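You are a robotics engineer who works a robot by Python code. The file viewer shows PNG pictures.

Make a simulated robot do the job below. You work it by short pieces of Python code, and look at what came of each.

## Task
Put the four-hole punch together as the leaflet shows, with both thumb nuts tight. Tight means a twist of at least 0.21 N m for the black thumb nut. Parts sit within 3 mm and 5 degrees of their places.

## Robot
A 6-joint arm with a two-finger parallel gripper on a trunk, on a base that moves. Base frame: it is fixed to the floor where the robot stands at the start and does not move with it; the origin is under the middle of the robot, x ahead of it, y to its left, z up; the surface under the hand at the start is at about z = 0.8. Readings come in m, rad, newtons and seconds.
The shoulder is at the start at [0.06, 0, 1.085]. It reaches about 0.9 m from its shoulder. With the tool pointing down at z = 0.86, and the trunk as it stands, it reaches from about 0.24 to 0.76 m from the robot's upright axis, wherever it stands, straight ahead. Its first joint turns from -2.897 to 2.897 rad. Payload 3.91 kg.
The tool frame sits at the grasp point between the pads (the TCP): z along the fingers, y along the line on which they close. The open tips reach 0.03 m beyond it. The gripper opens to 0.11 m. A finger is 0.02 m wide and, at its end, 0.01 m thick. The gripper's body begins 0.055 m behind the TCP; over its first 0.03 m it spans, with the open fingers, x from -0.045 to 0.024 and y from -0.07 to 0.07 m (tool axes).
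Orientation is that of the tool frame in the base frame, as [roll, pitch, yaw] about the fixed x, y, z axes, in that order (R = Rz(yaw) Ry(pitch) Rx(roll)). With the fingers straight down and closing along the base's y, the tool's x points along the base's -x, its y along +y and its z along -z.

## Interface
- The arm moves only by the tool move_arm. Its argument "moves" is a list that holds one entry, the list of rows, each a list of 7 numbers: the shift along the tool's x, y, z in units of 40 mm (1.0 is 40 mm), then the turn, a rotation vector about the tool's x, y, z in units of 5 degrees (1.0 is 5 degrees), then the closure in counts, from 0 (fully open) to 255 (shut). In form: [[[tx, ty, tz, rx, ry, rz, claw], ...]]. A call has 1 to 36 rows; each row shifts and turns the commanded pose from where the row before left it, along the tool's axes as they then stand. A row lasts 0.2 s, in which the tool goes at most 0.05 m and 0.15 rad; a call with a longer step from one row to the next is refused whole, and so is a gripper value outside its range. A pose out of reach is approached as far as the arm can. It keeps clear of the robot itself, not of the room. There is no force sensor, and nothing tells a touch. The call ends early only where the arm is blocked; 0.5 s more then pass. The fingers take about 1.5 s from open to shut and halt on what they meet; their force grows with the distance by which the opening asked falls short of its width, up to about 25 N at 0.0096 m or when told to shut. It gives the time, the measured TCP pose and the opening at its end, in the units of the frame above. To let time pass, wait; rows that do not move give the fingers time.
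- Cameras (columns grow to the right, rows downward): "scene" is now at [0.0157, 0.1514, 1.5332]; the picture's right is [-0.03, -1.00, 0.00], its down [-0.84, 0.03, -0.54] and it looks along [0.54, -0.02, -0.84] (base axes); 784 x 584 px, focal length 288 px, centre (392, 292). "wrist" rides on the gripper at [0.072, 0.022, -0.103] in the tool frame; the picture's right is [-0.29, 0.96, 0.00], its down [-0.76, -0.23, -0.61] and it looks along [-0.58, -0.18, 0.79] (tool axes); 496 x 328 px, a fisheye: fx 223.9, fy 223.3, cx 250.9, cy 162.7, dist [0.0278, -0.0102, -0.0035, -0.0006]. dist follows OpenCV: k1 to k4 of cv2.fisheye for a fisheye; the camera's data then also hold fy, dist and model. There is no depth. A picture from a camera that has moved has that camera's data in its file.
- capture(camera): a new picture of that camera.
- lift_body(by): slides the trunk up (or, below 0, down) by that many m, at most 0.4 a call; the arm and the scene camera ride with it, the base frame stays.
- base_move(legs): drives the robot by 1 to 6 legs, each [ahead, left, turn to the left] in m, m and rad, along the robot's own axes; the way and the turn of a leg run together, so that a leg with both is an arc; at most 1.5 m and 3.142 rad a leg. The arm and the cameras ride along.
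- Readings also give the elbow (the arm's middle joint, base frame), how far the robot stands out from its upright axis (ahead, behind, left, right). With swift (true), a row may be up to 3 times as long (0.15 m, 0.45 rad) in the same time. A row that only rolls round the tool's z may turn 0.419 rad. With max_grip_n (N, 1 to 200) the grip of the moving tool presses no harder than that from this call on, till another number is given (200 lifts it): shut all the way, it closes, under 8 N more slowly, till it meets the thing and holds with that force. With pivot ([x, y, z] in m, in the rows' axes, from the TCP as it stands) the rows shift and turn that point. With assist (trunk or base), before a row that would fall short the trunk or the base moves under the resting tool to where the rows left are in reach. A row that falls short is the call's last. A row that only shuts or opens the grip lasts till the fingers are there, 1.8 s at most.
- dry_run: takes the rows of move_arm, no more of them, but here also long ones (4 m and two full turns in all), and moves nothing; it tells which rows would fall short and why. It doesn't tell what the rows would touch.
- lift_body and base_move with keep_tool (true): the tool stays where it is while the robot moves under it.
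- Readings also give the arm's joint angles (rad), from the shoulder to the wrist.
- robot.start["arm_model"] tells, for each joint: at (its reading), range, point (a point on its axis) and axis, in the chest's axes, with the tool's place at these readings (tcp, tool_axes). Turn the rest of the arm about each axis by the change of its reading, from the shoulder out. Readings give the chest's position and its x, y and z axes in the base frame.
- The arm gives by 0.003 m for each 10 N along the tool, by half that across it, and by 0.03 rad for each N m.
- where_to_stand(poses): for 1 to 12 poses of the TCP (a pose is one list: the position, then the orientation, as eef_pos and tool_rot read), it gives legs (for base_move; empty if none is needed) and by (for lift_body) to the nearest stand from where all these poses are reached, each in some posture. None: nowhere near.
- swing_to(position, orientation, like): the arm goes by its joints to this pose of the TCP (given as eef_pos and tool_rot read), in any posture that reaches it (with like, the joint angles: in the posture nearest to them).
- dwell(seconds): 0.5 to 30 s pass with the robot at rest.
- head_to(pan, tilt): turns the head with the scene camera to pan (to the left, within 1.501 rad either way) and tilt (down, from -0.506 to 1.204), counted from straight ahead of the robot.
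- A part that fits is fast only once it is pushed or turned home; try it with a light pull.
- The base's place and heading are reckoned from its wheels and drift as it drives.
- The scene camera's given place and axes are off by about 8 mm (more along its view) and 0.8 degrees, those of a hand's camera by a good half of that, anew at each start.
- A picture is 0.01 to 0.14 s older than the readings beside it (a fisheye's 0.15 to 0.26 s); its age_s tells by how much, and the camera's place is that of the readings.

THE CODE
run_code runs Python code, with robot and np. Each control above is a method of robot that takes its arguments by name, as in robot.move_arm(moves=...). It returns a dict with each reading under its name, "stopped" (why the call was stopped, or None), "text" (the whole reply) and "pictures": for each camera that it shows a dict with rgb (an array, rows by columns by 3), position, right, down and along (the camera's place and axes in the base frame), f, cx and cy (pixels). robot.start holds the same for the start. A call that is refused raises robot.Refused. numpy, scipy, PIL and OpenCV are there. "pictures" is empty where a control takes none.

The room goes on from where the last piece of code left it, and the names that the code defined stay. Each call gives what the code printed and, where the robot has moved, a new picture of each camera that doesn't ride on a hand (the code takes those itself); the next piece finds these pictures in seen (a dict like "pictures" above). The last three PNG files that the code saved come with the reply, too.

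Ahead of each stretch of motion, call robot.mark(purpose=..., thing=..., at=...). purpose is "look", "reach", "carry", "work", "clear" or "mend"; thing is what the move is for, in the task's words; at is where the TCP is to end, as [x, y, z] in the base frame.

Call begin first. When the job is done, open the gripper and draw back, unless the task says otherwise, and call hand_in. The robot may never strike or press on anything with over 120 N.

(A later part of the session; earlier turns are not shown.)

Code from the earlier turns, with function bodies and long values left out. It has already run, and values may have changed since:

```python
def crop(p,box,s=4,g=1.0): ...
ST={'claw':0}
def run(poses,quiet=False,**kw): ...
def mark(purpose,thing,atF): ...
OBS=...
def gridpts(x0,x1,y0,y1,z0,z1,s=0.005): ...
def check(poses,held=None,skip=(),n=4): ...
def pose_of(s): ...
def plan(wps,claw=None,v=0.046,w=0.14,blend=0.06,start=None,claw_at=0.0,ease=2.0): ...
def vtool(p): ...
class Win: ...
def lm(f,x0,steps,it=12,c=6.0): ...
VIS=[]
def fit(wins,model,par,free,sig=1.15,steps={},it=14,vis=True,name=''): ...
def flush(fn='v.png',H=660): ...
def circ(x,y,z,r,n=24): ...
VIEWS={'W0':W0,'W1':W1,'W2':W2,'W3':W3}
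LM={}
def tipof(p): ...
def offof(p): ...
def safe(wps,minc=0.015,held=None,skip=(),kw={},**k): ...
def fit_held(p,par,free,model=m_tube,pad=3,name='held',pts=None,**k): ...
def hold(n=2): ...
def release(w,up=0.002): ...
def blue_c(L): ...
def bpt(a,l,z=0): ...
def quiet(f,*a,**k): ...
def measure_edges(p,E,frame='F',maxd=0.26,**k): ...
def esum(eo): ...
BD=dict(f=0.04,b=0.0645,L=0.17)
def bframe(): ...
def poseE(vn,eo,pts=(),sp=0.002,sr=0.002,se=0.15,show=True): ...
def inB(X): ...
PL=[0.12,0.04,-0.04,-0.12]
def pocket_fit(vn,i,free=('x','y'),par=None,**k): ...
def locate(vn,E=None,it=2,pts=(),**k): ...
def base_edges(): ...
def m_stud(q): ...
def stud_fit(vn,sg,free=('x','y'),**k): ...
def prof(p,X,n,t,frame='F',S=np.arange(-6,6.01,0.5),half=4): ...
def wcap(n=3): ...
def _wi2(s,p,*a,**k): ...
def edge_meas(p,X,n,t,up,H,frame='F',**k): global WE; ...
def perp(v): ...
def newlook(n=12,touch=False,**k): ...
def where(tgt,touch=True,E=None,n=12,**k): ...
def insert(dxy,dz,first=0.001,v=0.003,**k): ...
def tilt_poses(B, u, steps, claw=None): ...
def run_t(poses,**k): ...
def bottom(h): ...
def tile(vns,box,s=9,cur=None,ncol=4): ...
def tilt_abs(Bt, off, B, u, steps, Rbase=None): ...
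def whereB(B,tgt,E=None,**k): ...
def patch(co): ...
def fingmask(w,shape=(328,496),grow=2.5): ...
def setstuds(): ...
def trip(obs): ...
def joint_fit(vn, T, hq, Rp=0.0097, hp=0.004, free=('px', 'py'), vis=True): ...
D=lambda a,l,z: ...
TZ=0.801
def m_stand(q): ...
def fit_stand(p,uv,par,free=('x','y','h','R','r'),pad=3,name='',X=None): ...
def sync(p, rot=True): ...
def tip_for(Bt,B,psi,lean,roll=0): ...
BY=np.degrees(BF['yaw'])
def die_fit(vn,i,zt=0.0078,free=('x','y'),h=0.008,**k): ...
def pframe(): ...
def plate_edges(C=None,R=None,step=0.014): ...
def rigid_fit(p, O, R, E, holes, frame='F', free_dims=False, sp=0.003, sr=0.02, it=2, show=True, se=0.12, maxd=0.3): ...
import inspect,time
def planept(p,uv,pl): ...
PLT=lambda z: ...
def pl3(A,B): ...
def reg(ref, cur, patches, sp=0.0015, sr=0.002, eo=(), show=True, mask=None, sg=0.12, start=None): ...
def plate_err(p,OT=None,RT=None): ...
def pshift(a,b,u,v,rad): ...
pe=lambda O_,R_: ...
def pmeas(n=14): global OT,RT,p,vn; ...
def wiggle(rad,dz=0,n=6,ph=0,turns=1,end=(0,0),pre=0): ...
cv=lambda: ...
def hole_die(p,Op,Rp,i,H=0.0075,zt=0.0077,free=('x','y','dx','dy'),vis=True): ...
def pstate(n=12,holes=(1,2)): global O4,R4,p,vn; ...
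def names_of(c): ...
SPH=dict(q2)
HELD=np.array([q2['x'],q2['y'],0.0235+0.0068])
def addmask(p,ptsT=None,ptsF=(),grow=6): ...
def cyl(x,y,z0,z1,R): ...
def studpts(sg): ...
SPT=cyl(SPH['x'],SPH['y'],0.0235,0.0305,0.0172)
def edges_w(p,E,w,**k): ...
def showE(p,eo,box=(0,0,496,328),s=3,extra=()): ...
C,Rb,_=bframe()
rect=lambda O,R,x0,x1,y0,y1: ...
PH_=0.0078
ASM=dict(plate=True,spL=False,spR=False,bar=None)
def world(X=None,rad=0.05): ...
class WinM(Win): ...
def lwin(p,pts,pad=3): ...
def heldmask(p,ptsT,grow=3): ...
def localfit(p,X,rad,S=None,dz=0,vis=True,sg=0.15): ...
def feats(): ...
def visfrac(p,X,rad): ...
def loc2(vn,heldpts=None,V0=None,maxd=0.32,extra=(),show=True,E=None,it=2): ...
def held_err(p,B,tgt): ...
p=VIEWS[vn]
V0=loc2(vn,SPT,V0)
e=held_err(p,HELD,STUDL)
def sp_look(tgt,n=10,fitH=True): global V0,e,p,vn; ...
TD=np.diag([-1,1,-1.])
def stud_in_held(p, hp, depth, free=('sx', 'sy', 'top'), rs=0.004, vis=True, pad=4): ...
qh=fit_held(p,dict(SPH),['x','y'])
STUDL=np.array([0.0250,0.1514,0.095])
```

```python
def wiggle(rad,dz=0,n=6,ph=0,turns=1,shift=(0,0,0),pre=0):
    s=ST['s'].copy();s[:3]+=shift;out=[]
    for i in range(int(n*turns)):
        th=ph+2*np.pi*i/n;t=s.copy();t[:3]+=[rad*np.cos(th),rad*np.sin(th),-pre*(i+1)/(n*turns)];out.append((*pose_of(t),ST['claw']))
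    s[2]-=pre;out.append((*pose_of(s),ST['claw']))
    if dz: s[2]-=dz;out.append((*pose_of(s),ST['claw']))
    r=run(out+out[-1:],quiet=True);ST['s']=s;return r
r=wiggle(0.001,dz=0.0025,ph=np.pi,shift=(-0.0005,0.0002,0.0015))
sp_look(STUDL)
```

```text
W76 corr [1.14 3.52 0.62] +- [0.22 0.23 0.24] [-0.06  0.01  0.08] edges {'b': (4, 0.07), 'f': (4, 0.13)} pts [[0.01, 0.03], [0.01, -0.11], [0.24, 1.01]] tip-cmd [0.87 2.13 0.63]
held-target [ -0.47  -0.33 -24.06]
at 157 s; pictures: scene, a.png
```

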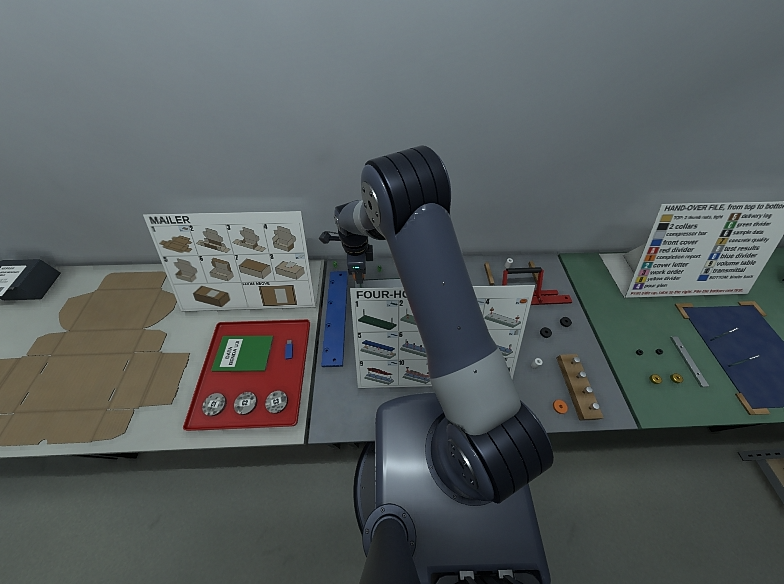

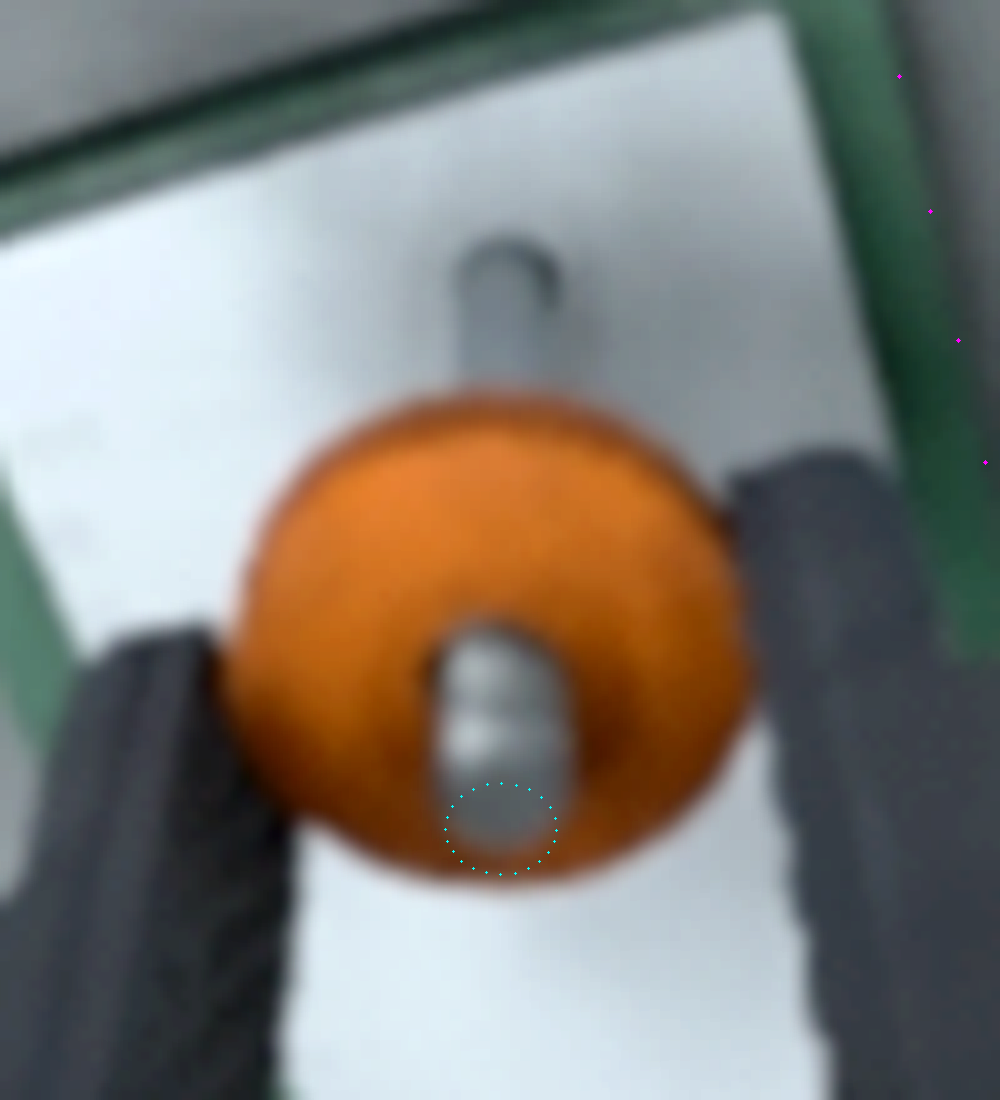

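```python
r=insert((Rb@[0.0003,0.0003,0])[:2],0.095+e[2]-0.0122,first=0.004,v=0.009)
vn=newlook(8);p=VIEWS[vn];V0=loc2(vn,SPT,V0);e=held_err(p,HELD,STUDL);crop(p,(120,20,380,230),5,0.8).save('a.png')
if abs(offof(p)[2])<0.003:
    mark('clear','orange spacer',bpt(0.025,0.15,0.15))
    r=release(0.046,up=0);run(hold(1),quiet=True)
    vn=newlook(8);p=VIEWS[vn];ASM['spL']=True;V0=loc2(vn,None,V0);crop(p,(120,20,380,230),5,0.8).save('b.png')
    X=bpt(0.025,0.151,PH_+0.0068);showE(p,p['eo'],(150,20,350,200),6,[circ(*X,0.0172)]).save('b.png')
```

```text
W77 corr [1.07 4.76 2.09] +- [0.12 0.13 0.17] [ 0.   -0.01 -0.07] edges {'b': (2, 0.11), 'f': (3, 0.01)} pts [[-0.03, -0.04], [0.14, 0.01]] tip-cmd [0.73 2.44 2.15]
held-target [ -0.3    0.29 -81.28]
W78 corr [ 1.32  3.82 -0.79] +- [0.11 0.13 0.18] [-0.03  0.02  0.03] edges {'b': (1, 0.1), 'f': (2, 0.05)} pts [[0.01, -0.07], [0.02, -0.05], [0.91, 0.8]] tip-cmd [ 0.45  3.7  -0.72]
at 159 s; pictures: scene, a.png, b.png
```

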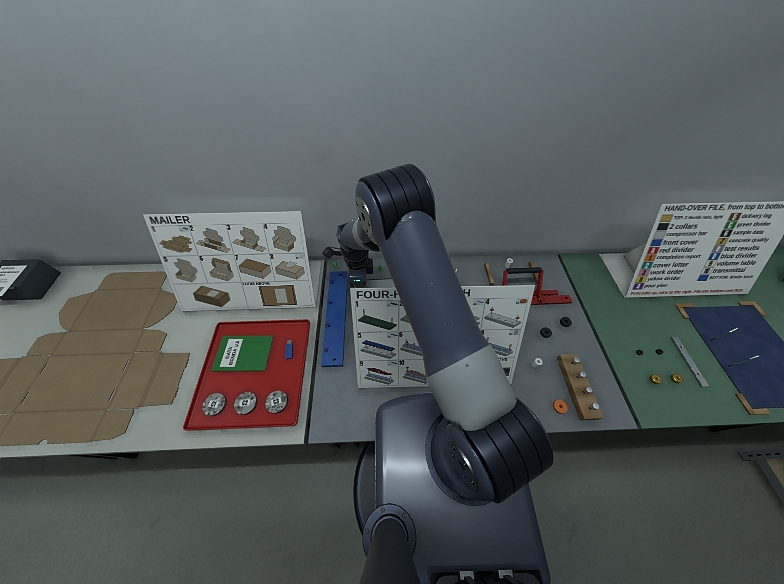

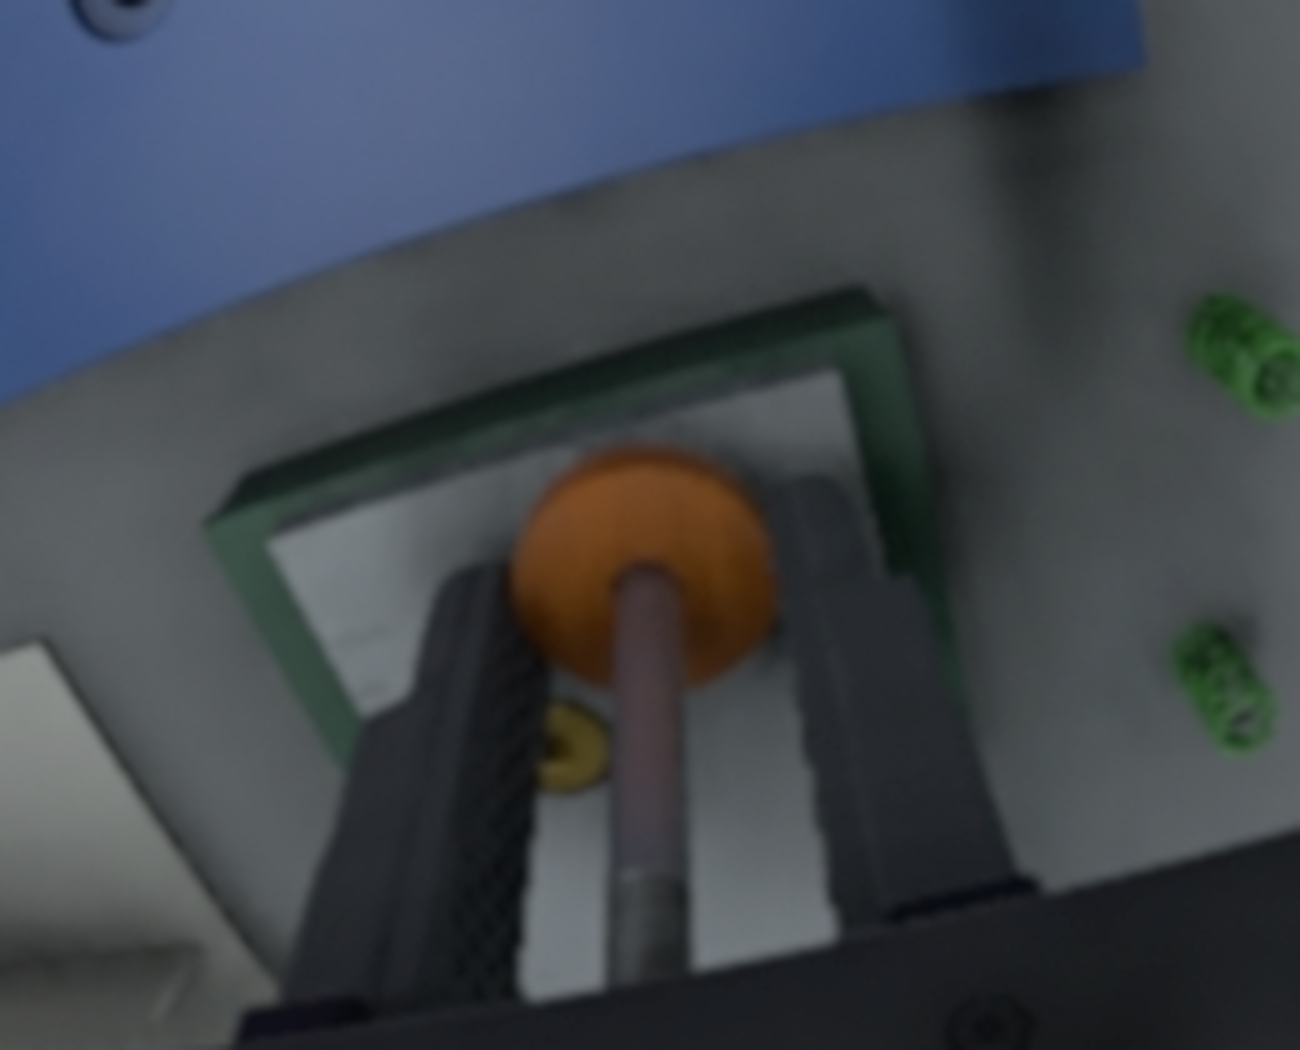

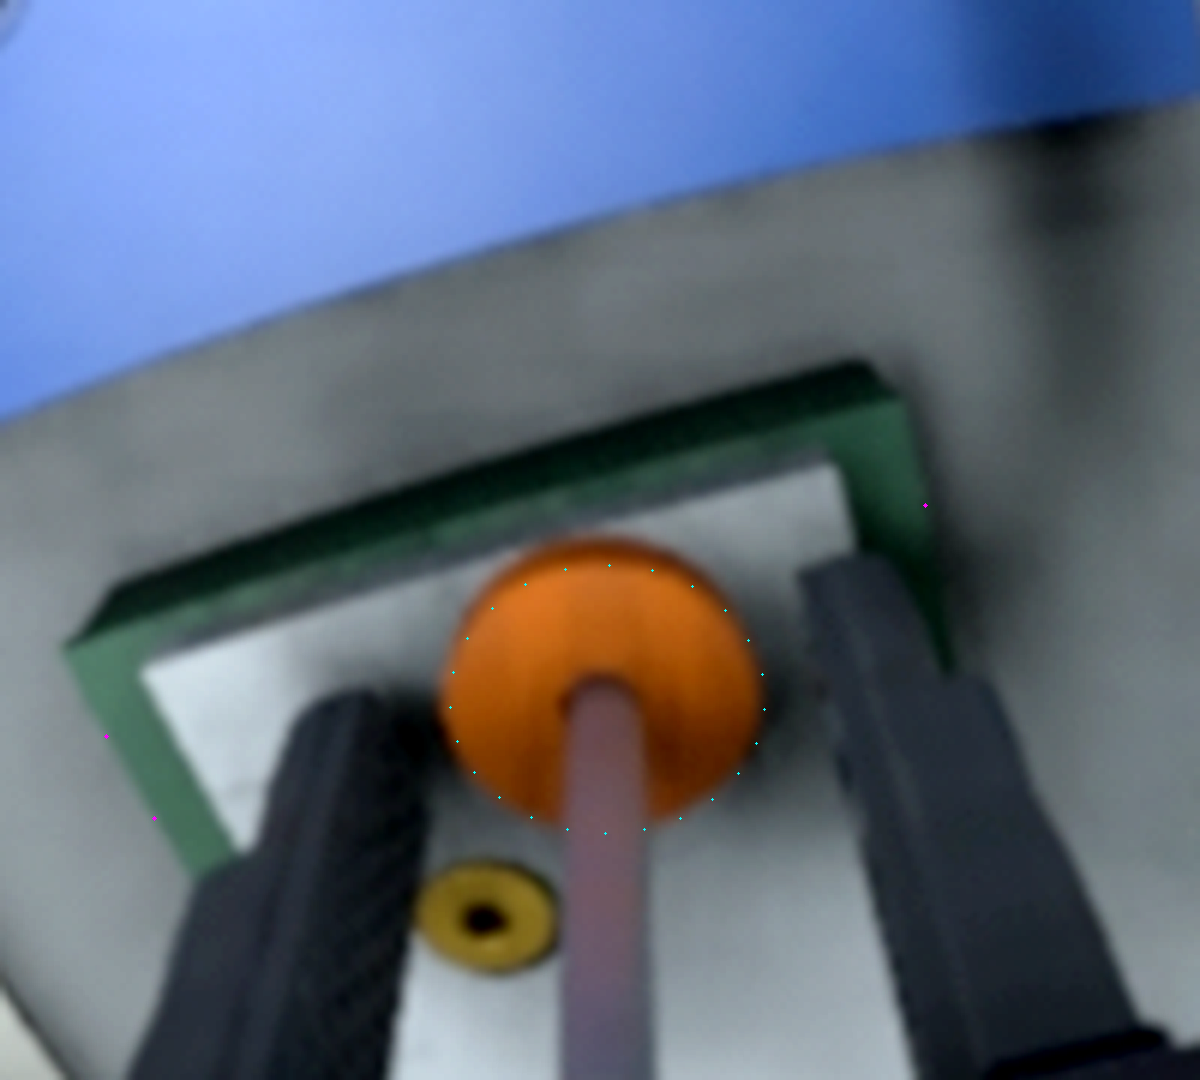

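```python
GEO=dict(pL=0.167,pH=0.007,pf=0.0267,pb=0.0554,pdl=0.0,bH=0.018,bL=0.17,spH=0.0068,spR=0.0172,dH=0.0075,sx=0,sy=0,d1x=0,d1y=0)
def world2(g,end=1,sp=True):
    C,Rb,_=bframe();l=0.12*end
    S=[(('b',-BD['f'],BD['b'],-g['bL'],g['bL'],-g['bH'],0),[],C,Rb),(('b',-g['pf'],g['pb'],-g['pL'],g['pL'],0,g['pH']),[('c',0.0004,l,-1,1,0.0098)],C,Rb),
       (('c',g['d1x'],l+g['d1y'],0,g['dH'],0.009),[('c',g['d1x'],l+g['d1y'],-1,1,0.003)],C,Rb),(('c',0.025,0.15*end,0,0.095,0.004),[],C,Rb)]
    if sp: S.append((('c',0.025+g['sx'],0.15*end+g['sy'],g['pH'],g['pH']+g['spH'],g['spR']),[('c',0.025+g['sx'],0.15*end+g['sy'],-1,1,0.0044)],C,Rb))
    return S
def geofit(vs,free,g,end=1,sp=(True,),posefree=True,wins=None,it=8):
    items=[];base=[]
    for k,s_ in zip(vs,sp):
        v=VIEWS[k];base.append(vtool(v))
        for X,rad,dz in (wins or [(bpt(-0.03,0.162*end,0.004),0.014,0.014),(bpt(0.056,0.162*end,0.004),0.014,0.014),(bpt(0,0.12*end,0.007),0.011,0),(bpt(0.025,0.15*end,0.007+0.007*s_),0.019 if s_ else 0.007,0.007*s_)]):
            if visfrac(v,X,rad)>0.5: items.append((len(base)-1,lwin(v,np.vstack([circ(*X,rad),circ(X[0],X[1],X[2]-dz,rad)])),s_))
    def f(x,full=False):
        q=dict(g);q.update(zip(free,x));out=[]
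        for i,k in enumerate(vs): VIEWS[k]['tool']=(base[i][0]+x[len(free)+3*i:len(free)+3*i+3],base[i][1])
        if full: return [(w,w.res(world2(q,end,s_),1.15,True)) for i,w,s_ in items]
        return np.concatenate([w.res(world2(q,end,s_),1.15) for i,w,s_ in items])
    x,rms=lm(f,[g[k] for k in free]+[0]*3*len(vs),[0.00015]*(len(free)+3*len(vs)),it)
    for w,syn in f(x,True):
        lo,hi=np.percentile(w.im[w.m],[0.5,99.5]); n=lambda a:np.clip((a-lo)/(hi-lo)*235+10,0,255)
        VIS.append(np.vstack([n(w.im),n(syn)*np.where(w.m,1,.4)[...,None],np.clip(128+5*(w.im-syn)*w.m[...,None],0,255)]).astype(np.uint8))
    print({k:round(float(t)*1000,2) for k,t in zip(free,x)},(x[len(free):]*1000).round(2),'rms %.2f'%rms);q=dict(g);q.update(zip(free,x));return q
VIS.clear();t0=time.time()
g1=geofit(['W78','W71'],['pL','pH','pf','pb','bH','bL','spH','spR','sx','sy','d1x','d1y'],GEO,sp=(True,False));print(time.time()-t0);flush(H=500)
```

```text
{'pL': 166.36, 'pH': 7.17, 'pf': 26.87, 'pb': 56.04, 'bH': 18.71, 'bL': 170.24, 'spH': 7.58, 'spR': 16.89, 'sx': 0.02, 'sy': 1.1, 'd1x': -0.33, 'd1y': 0.15} [ 0.54 -0.33  0.32  0.44 -0.39  0.93] rms 2.55
117.92754054069519
at 159 s; pictures: v.png
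```

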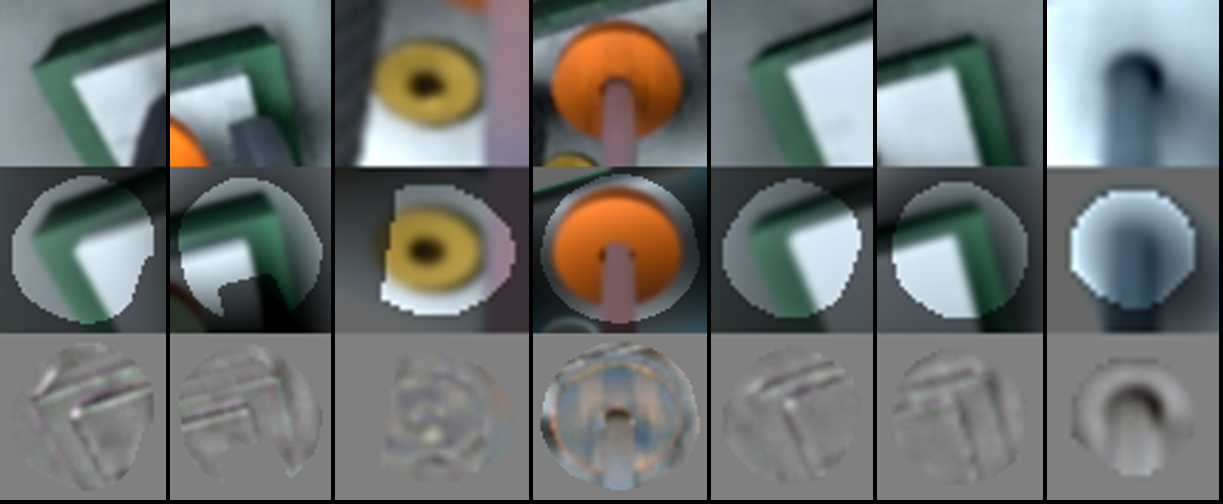

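```python
PH_=0.0073;PLG=dict(f=0.0269,b=0.0558,L=0.1666,Lr=0.1672)
def world(X=None,rad=0.05):
    C,Rb,_=bframe();S=[(('b',-BD['f'],BD['b'],-BD['L'],BD['L'],-0.0185,0),[],C,Rb)]
    L=inB(X) if X is not None else None
    near=lambda a,l:L is None or np.hypot(L[0]-a,L[1]-l)<rad
    hs=[('c',0.0003,l,-1,1,0.0098) for l in PL if near(0,l)]
    S.append((('b',-PLG['f'],PLG['b'],-PLG['Lr'],PLG['L'],0,PH_),hs,C,Rb))
    for l in PL:
        if near(0,l): S.append((('c',0,l,0,PH_+0.0002,0.009),[('c',0,l,-1,1,0.003)],C,Rb))
    for sg,k in ((1,'spL'),(-1,'spR')):
        if L is None or abs(L[1]-0.15*sg)<0.13:
            S.append((('c',0.025,0.15*sg,0,0.095,0.004),[],C,Rb))
            if ASM[k]: S.append((('c',0.025,0.15*sg,PH_,PH_+0.007,0.017),[],C,Rb))
    return S
s0=ST['s'].copy();ps=BY-90
wps=[(s0[0],s0[1],0.975,ps,0,0),(0.655,-0.33,0.97,ps,0,0),(0.53,-0.40,0.955,ps,0,0),(0.36,-0.385,0.93,ps,0,0),(0.2914,-0.3576,0.885,ps,0,0),(0.2914,-0.3576,0.833,ps,0,0)]
poses,_=plan(wps,blend=[0.035,0.06,0.06,0.05,0.03]);qs=check(poses,n=10);print(OBS['rack'],OBS['handle'])
```

```text
rows 25 ik err 0.0000 limit margin [1.65 0.96 0.65 2.86 0.97 1.02] |  fing/rack 12@22, fing/studL 18@1, body/studL 20@0, cam/mailer 29@0, body/rack 33@24, cam/leaflet 42@18, fing/studR 57@9, flange/studL 67@0, body/wall 77@0, fing/handle 78@14
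(array([ 0.34  , -0.4225,  0.8425]), array([0.09  , 0.0375, 0.0425]), array([[1., 0., 0.],
       [0., 1., 0.],
       [0., 0., 1.]])) (array([ 0.69 , -0.355,  0.87 ]), array([0.015, 0.085, 0.02 ]), array([[1., 0., 0.],
       [0., 1., 0.],
       [0., 0., 1.]]))
at 159 s; pictures: none, as the robot has not moved
```

```python
mark('reach','orange spacer',(0.2914,-0.3576,0.833))
r=safe(wps,minc=0.01,blend=[0.035,0.06,0.06,0.05,0.03]);run(hold(1),quiet=True)
vn=newlook(10);p=VIEWS[vn];VIS.clear();RACKV=vn
q=fit_stand(p,None,dict(h=0.007,R=0.0171,r=0.0043),X=LM['S2'],free=('x','y','h','R'));flush(H=500)
print(tipof(p),offof(p),TZ)
crop(p,(0,0,496,328),3,0.8).save('a.png')
```

```text
rows 25 ik 0.0000 lim 0.65 fing/rack 12@22, fing/studL 18@1, body/studL 20@0, cam/mailer 29@0
t 165.4 meas [ 0.291  -0.3568  0.8612] err mm [-0.4  0.8 -1.8] rot err [ 0.22  0.16 -0.14] open 0.046 q [1.211, 0.885, 0.0, 1.993, -0.005, 0.267, 0.321]
 x=0.2898 y=-0.3591 h=0.00699 R=0.01693 rms 1.19
[ 0.2898 -0.3566  0.8307] [-0.0016  0.001  -0.0023] 0.801
at 166 s; pictures: scene, v.png, a.png
```

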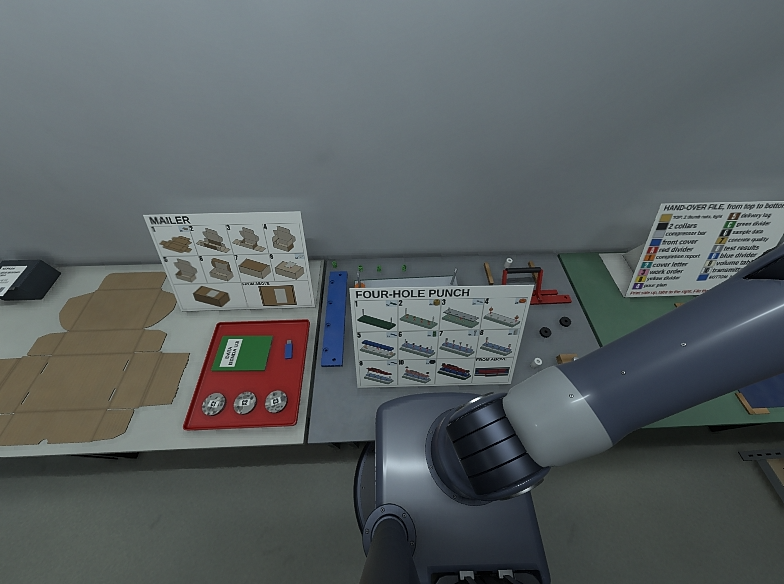

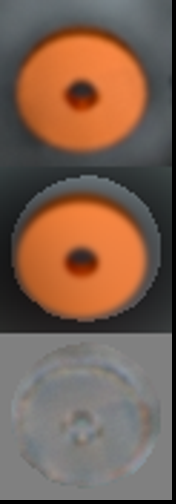

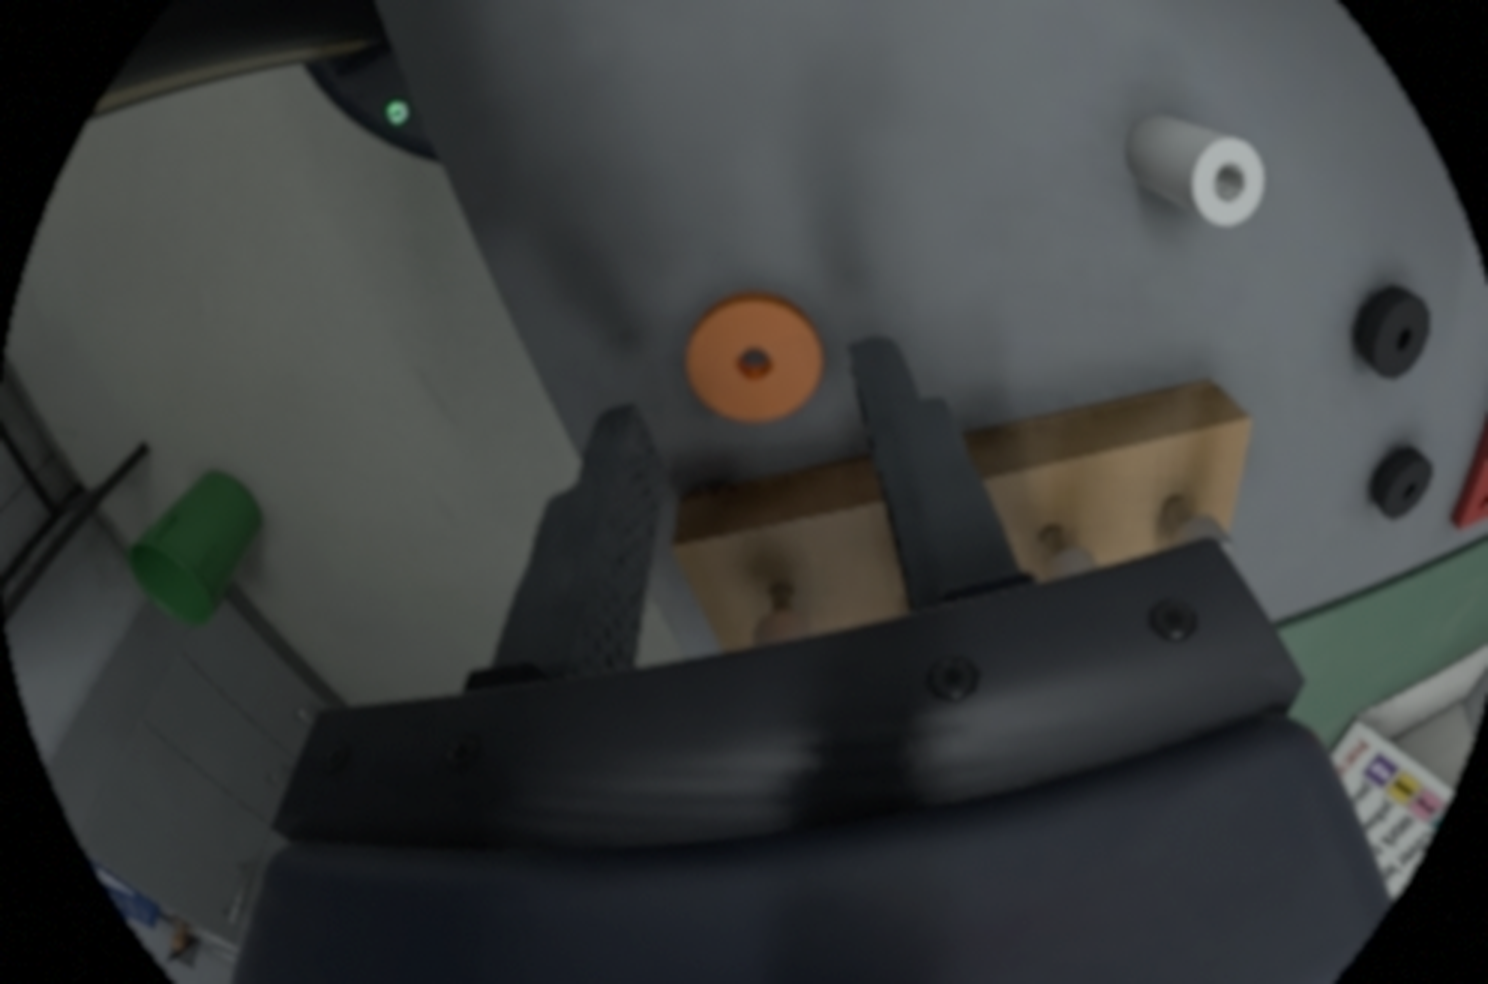

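```python
print({k:LM[k].round(4) for k in ('P1','P2','P3','P4')})
zt=max(LM[k][2] for k in ('P1','P2','P3','P4'));assert zt<0.878
tg=np.array([q['x'],q['y'],0.8036])-offof(p)
r=safe([(*tg,ps,0,0)],minc=0.0005,v=0.016);run(hold(1),quiet=True)
vn=newlook(8);p=VIEWS[vn];VIS.clear()
q2=fit_held(p,dict(x=0,y=0,z=0.025,h=0.007,R=0.017,r=0.0043),['x','y','z','h','r']);flush(H=500)
if abs(q2['x'])<0.003 and abs(q2['y'])<0.004 and 0.0225<q2['z']<0.0272:
    r=run([(ST['p'],ST['R'],255)],max_grip_n=200);run(hold(1),quiet=True)
    vn=newlook(8);p=VIEWS[vn];q3=fit_held(p,q2,['x','y']);flush(H=500)
crop(p,(150,60,350,230),6,0.8).save('a.png')
```

```text
{'P1': array([0.6379, 0.1488, 0.8202]), 'P2': array([0.6419, 0.0687, 0.82  ]), 'P3': array([ 0.6449, -0.0112,  0.8197]), 'P4': array([ 0.6484, -0.0911,  0.8196])}
rows 4 ik 0.0000 lim 0.67 body/rack 6@3, fing/rack 10@3, flange/rack 56@3, cam/leaflet 81@3
t 166.8 meas [ 0.291  -0.3605  0.8353] err mm [-0.5 -0.4 -0.6] rot err [ 0.22  0.16 -0.14] open 0.046 q [1.213, 0.97, 0.0, 1.957, -0.005, 0.216, 0.321]
held x=0.00185 y=-0.00112 z=0.02696 h=0.00560 r=0.00441 rms 2.10
t 167.9 meas [ 0.2911 -0.3602  0.8352] err mm [-0.3 -0.1 -0.7] rot err [ 0.22  0.16 -0.14] open 0.0317 q [1.211, 0.972, 0.0, 1.957, -0.005, 0.218, 0.321]
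held x=0.00216 y=-0.00045 rms 1.83
at 168 s; pictures: scene, v.png, a.png
```

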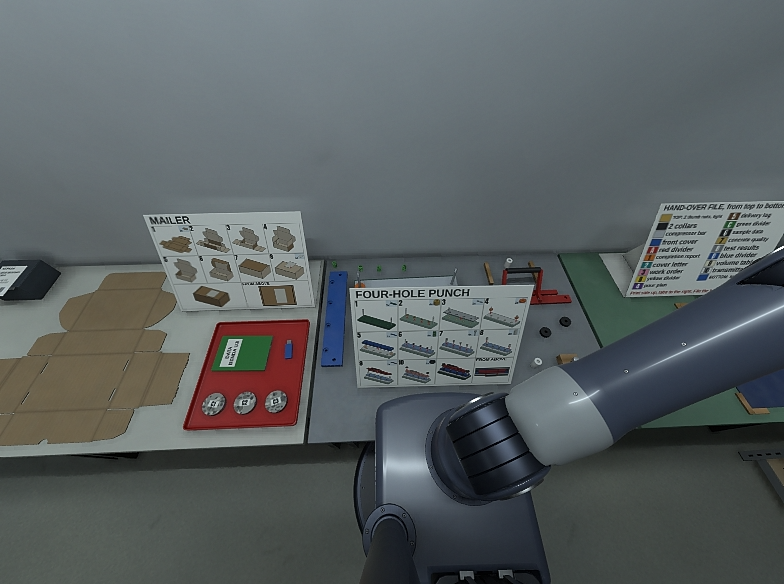

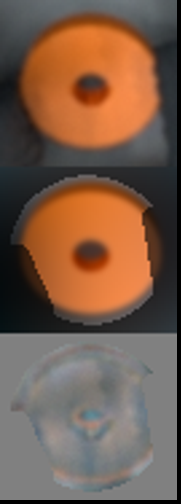

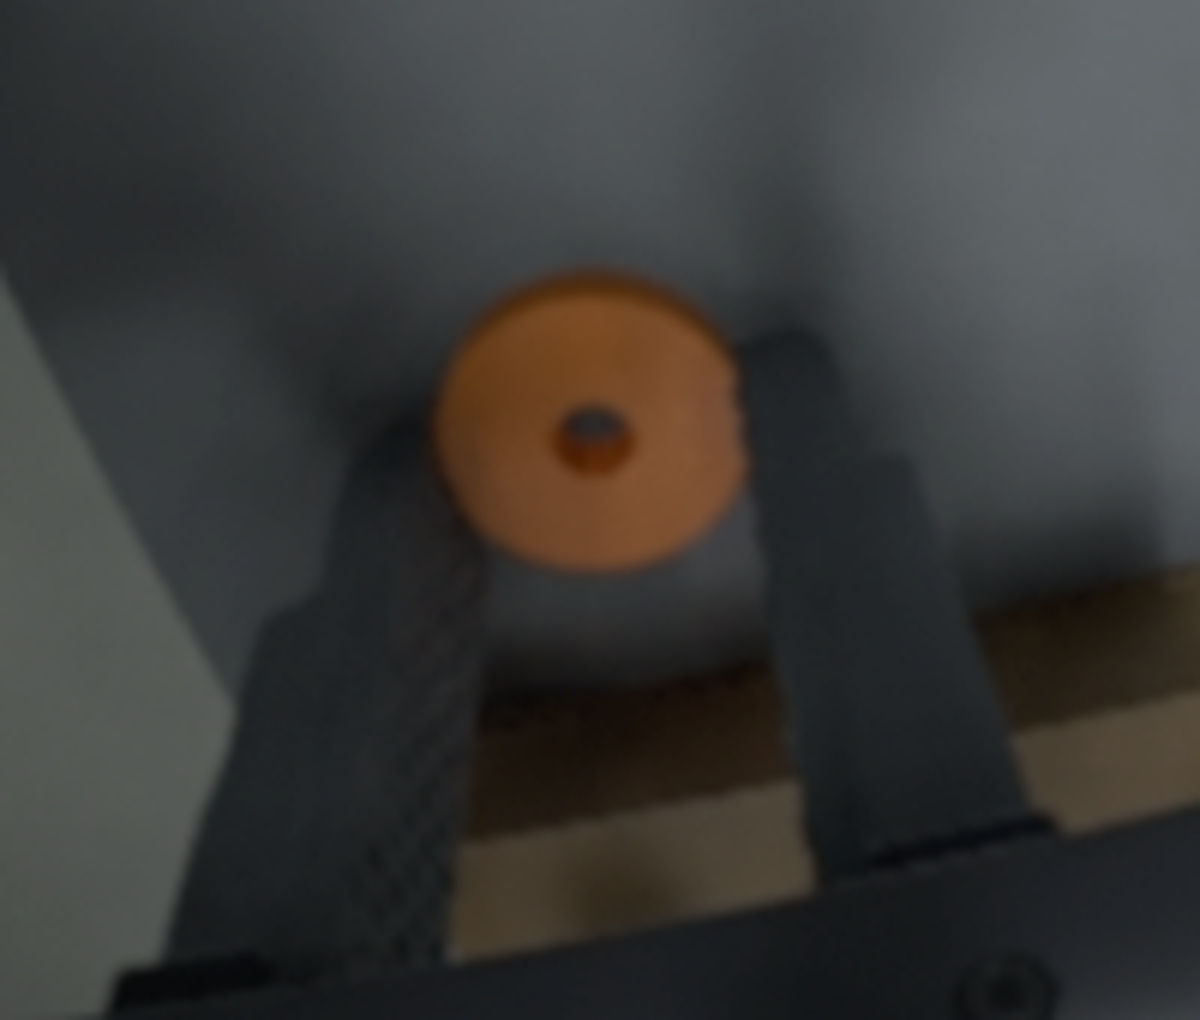

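```python
SPH=dict(q3,h=0.0068);HELD=np.array([q3['x'],q3['y'],q3['z']+0.0068]);SPT=cyl(SPH['x'],SPH['y'],SPH['z'],SPH['z']+0.007,0.0172)
HS=gridpts(-0.0172,0.0192,-0.0172,0.0172,0.026,0.034,0.005)
STUDR=np.array([0.025,-0.15,0.095]);s=tip_for(bpt(0.025,-0.15,0.095+0.007)-[0.001,0.003,0],HELD,ps,0)
wps=[(0.2914,-0.3576,0.905,ps,0,0),(0.37,-0.39,0.935,ps,0,0),(0.53,-0.40,0.955,ps,0,0),(0.655,-0.33,0.955,ps,0,0),(s[0],s[1],0.945,ps,0,0),s]
mark('carry','orange spacer',bpt(0.025,-0.15,0.045))
r=safe(wps,minc=0.005,held=HS,blend=[0.03,0.06,0.06,0.06,0.03]);run(hold(1),quiet=True)
vn=newlook(14);p=VIEWS[vn];V0=loc2(vn,SPT,np.array([0.001,0.003,0]));e=held_err(p,HELD,STUDR)
showE(p,p['eo'],(150,0,370,230),6,[circ(*bpt(0.025,-0.15,z),0.004) for z in (0.095,0.05,0.03,0.0078)]).save('a.png')
```

```text
rows 17 ik 0.0000 lim 0.65 held/studR 7@16, held/rack 7@0, fing/rack 11@0, fing/studR 15@16
t 172.6 meas [ 0.6734 -0.1245  0.9534] err mm [-1.4  0.  -2.2] rot err [ 0.22  0.27 -0.14] open 0.0317 q [0.138, 0.885, 0.0, 1.388, 0.003, 0.871, 1.386]
W82 corr [ 1.11  4.06 -0.88] +- [0.29 0.34 0.22] [-0.    0.04  0.04] edges {'b': (6, 0.03), 'f': (9, 0.09)} pts [[-0.07, 0.11], [-0.02, -0.26], [0.39, 0.66]] tip-cmd [ 0.5   3.38 -2.72]
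held-target [-0.49  0.42  4.29]
at 173 s; pictures: scene, a.png
```

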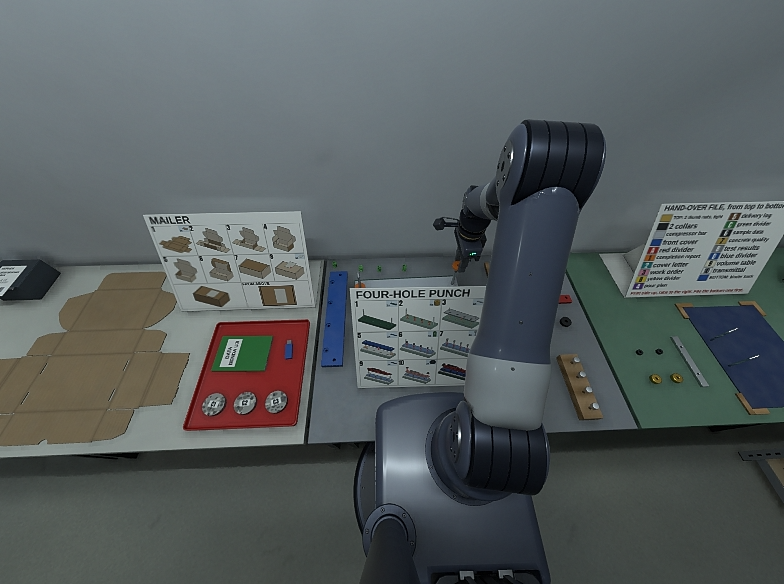

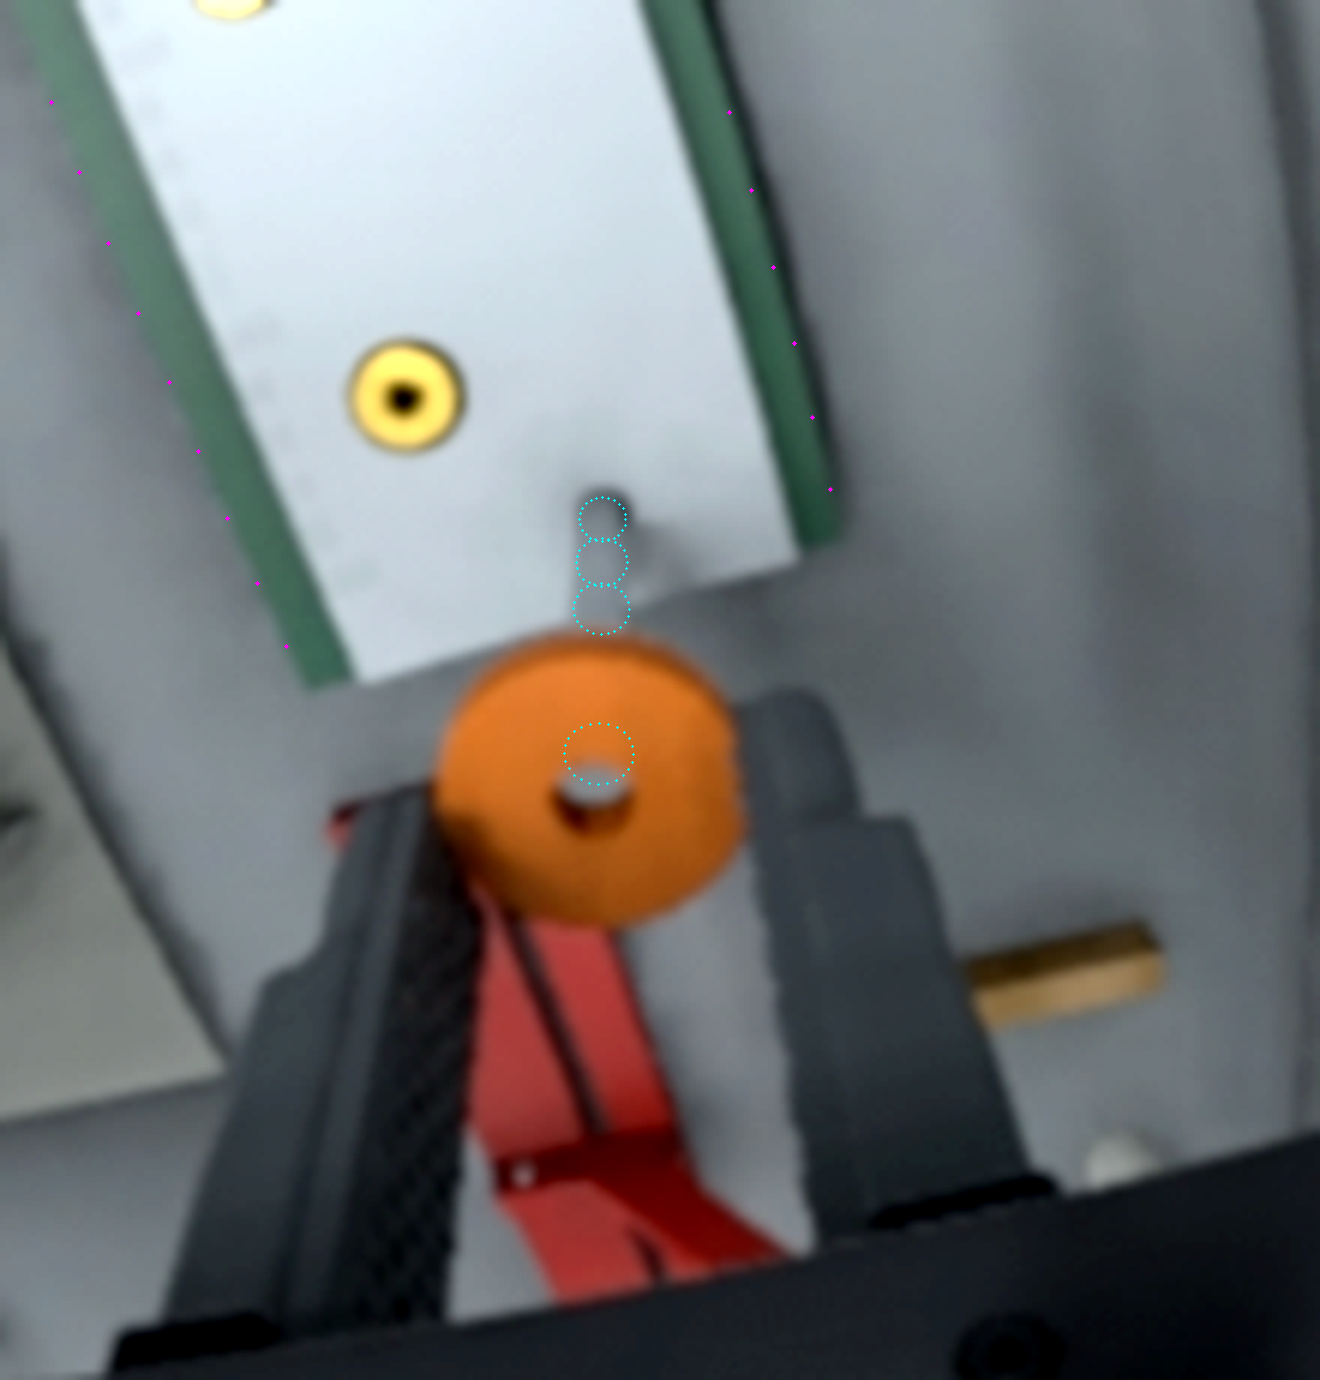

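```python
STUDR=np.array([0.025,-0.149,0.095]);e=held_err(p,HELD,STUDR)
r=insert((Rb@[-e[0],-e[1],0])[:2],e[2]+0.0045,first=0.002,v=0.003)
sp_look(STUDR)
```

```text
held-target [-0.49 -0.58  4.29]
W83 corr [ 2.84  2.81 -1.23] +- [0.26 0.31 0.22] [ 0.    0.03 -0.03] edges {'b': (6, 0.07), 'f': (10, 0.1)} pts [[-0.06, 0.08], [0.01, -0.21], [0.28, 0.61]] tip-cmd [ 1.19  2.98 -2.53]
held-target [ 0.66 -0.43 -4.3 ]
at 175 s; pictures: scene, a.png
```

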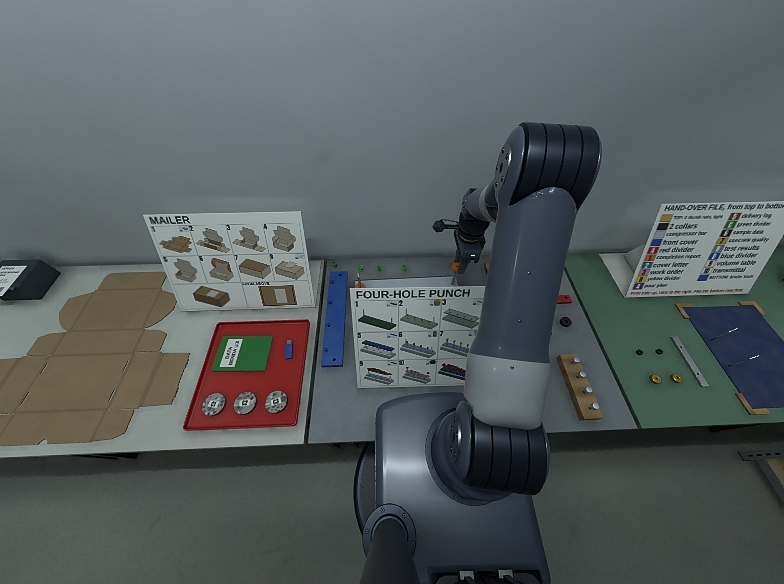

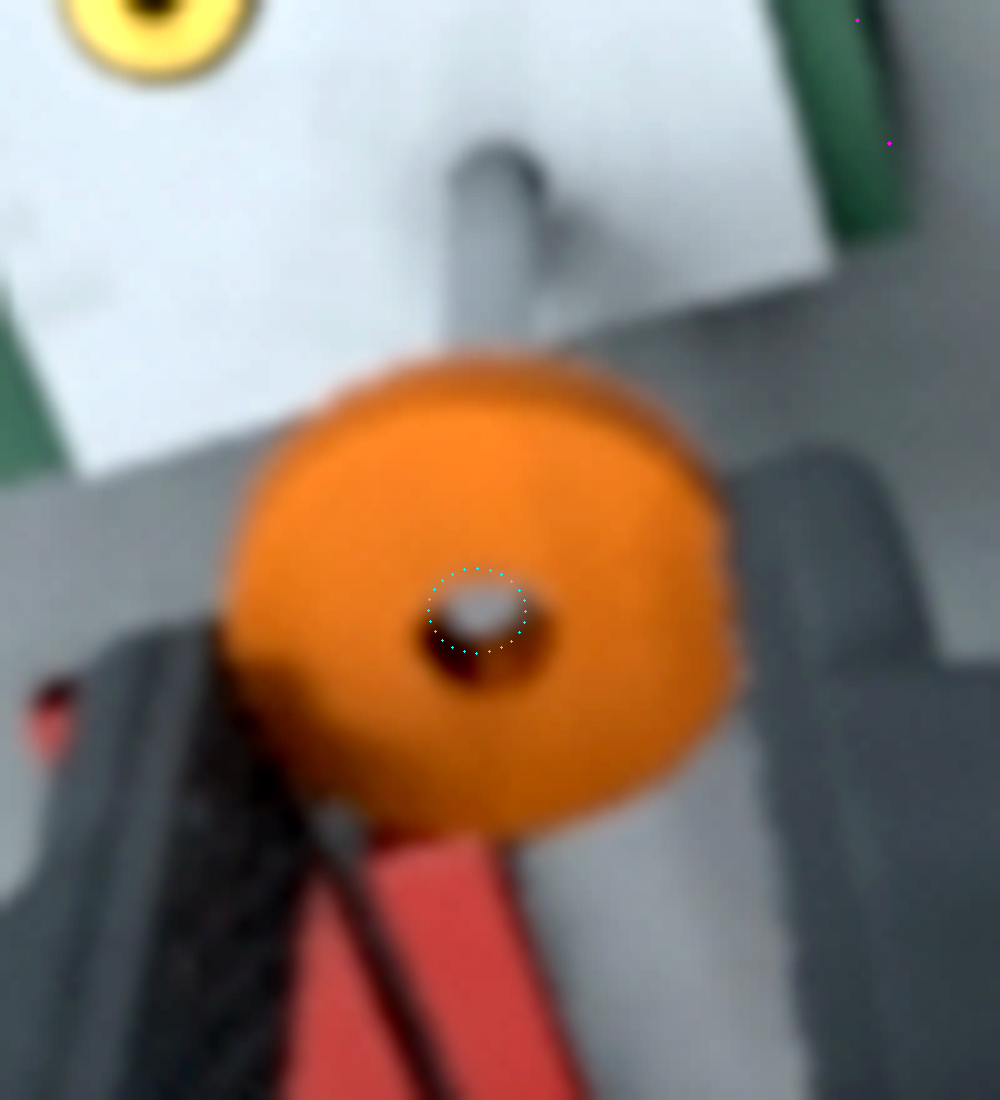

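```python
VIS.clear()
for k in ('W81','W82','W83'):
    qq=fit_held(VIEWS[k],dict(SPH,lean=0,roll=0),['x','y','z','lean','roll'],name=k);qq=fit_held(VIEWS[k],dict(SPH,lean=0,roll=0),['x','y','lean'],name=k,vis=False)
flush(H=600)
tile(['W81','W82','W83'],(212,95,286,165),7).save('a.png')
```

```text
W81 x=0.00231 y=-0.00045 z=0.02664 lean=0.4320 roll=0.1042 rms 1.74
W81 x=0.00215 y=-0.00050 lean=0.7183 rms 1.73
W82 x=0.00277 y=-0.00018 z=0.02550 lean=-1.4539 roll=1.2452 rms 3.87
W82 x=0.00209 y=-0.00050 lean=0.04731 rms 3.92
W83 x=0.00318 y=-0.00002 z=0.02456 lean=-6.9363 roll=3.5414 rms 4.18
W83 x=0.00203 y=-0.00060 lean=-4.3025 rms 4.26
at 175 s; pictures: v.png, a.png
```

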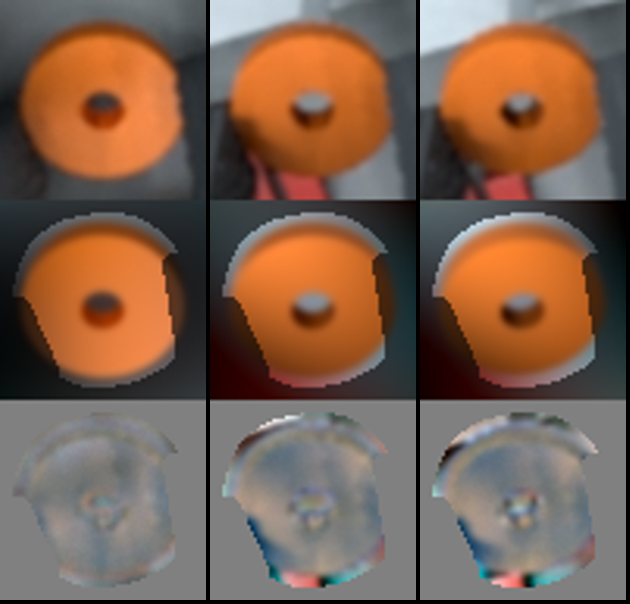

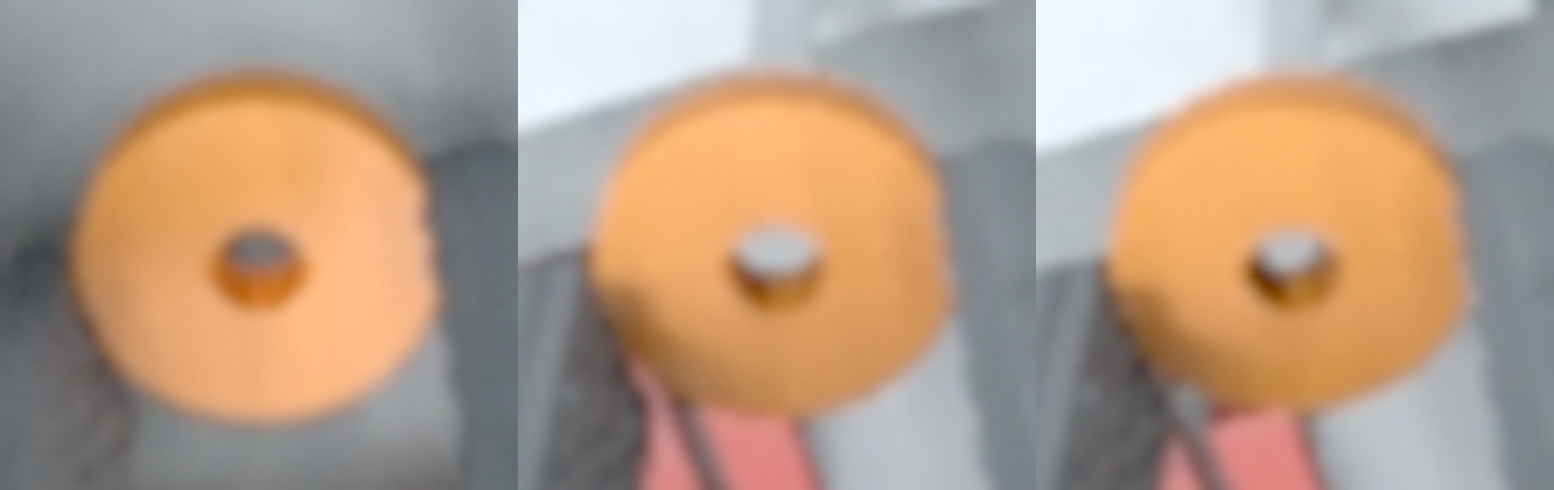

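```python
STUDR=np.array([0.0253,-0.1483,0.095]);e=held_err(p,HELD,STUDR)
r=insert((Rb@[-e[0],-e[1]+0.0002,0])[:2],0.018+e[2],first=0.001,v=0.005)
sp_look(STUDR);VIS.clear();qq=fit_held(p,dict(SPH,lean=-2,roll=0),['x','y','lean'],vis=False);stud_in_held(p,dict(SPH,x=qq['x'],y=qq['y']),-e[2]-0.0068-0.001);flush(H=500)
```

```text
held-target [ 0.36 -1.13 -4.3 ]
W84 corr [2.71 3.39 0.41] +- [0.25 0.31 0.2 ] [0.03 0.05 0.05] edges {'b': (6, 0.07), 'f': (10, 0.07)} pts [[-0.05, 0.07], [0.09, -0.31], [0.45, 0.81]] tip-cmd [ 1.02  2.29 -0.05]
held-target [ -0.18  -0.48 -15.53]
held x=0.00181 y=-0.00061 lean=-5.1615 rms 5.32
part-stud (a,l) [0.56 2.  ] {'top': 3.12} expected top 7.7 rms 2.27
at 176 s; pictures: scene, a.png, v.png
```

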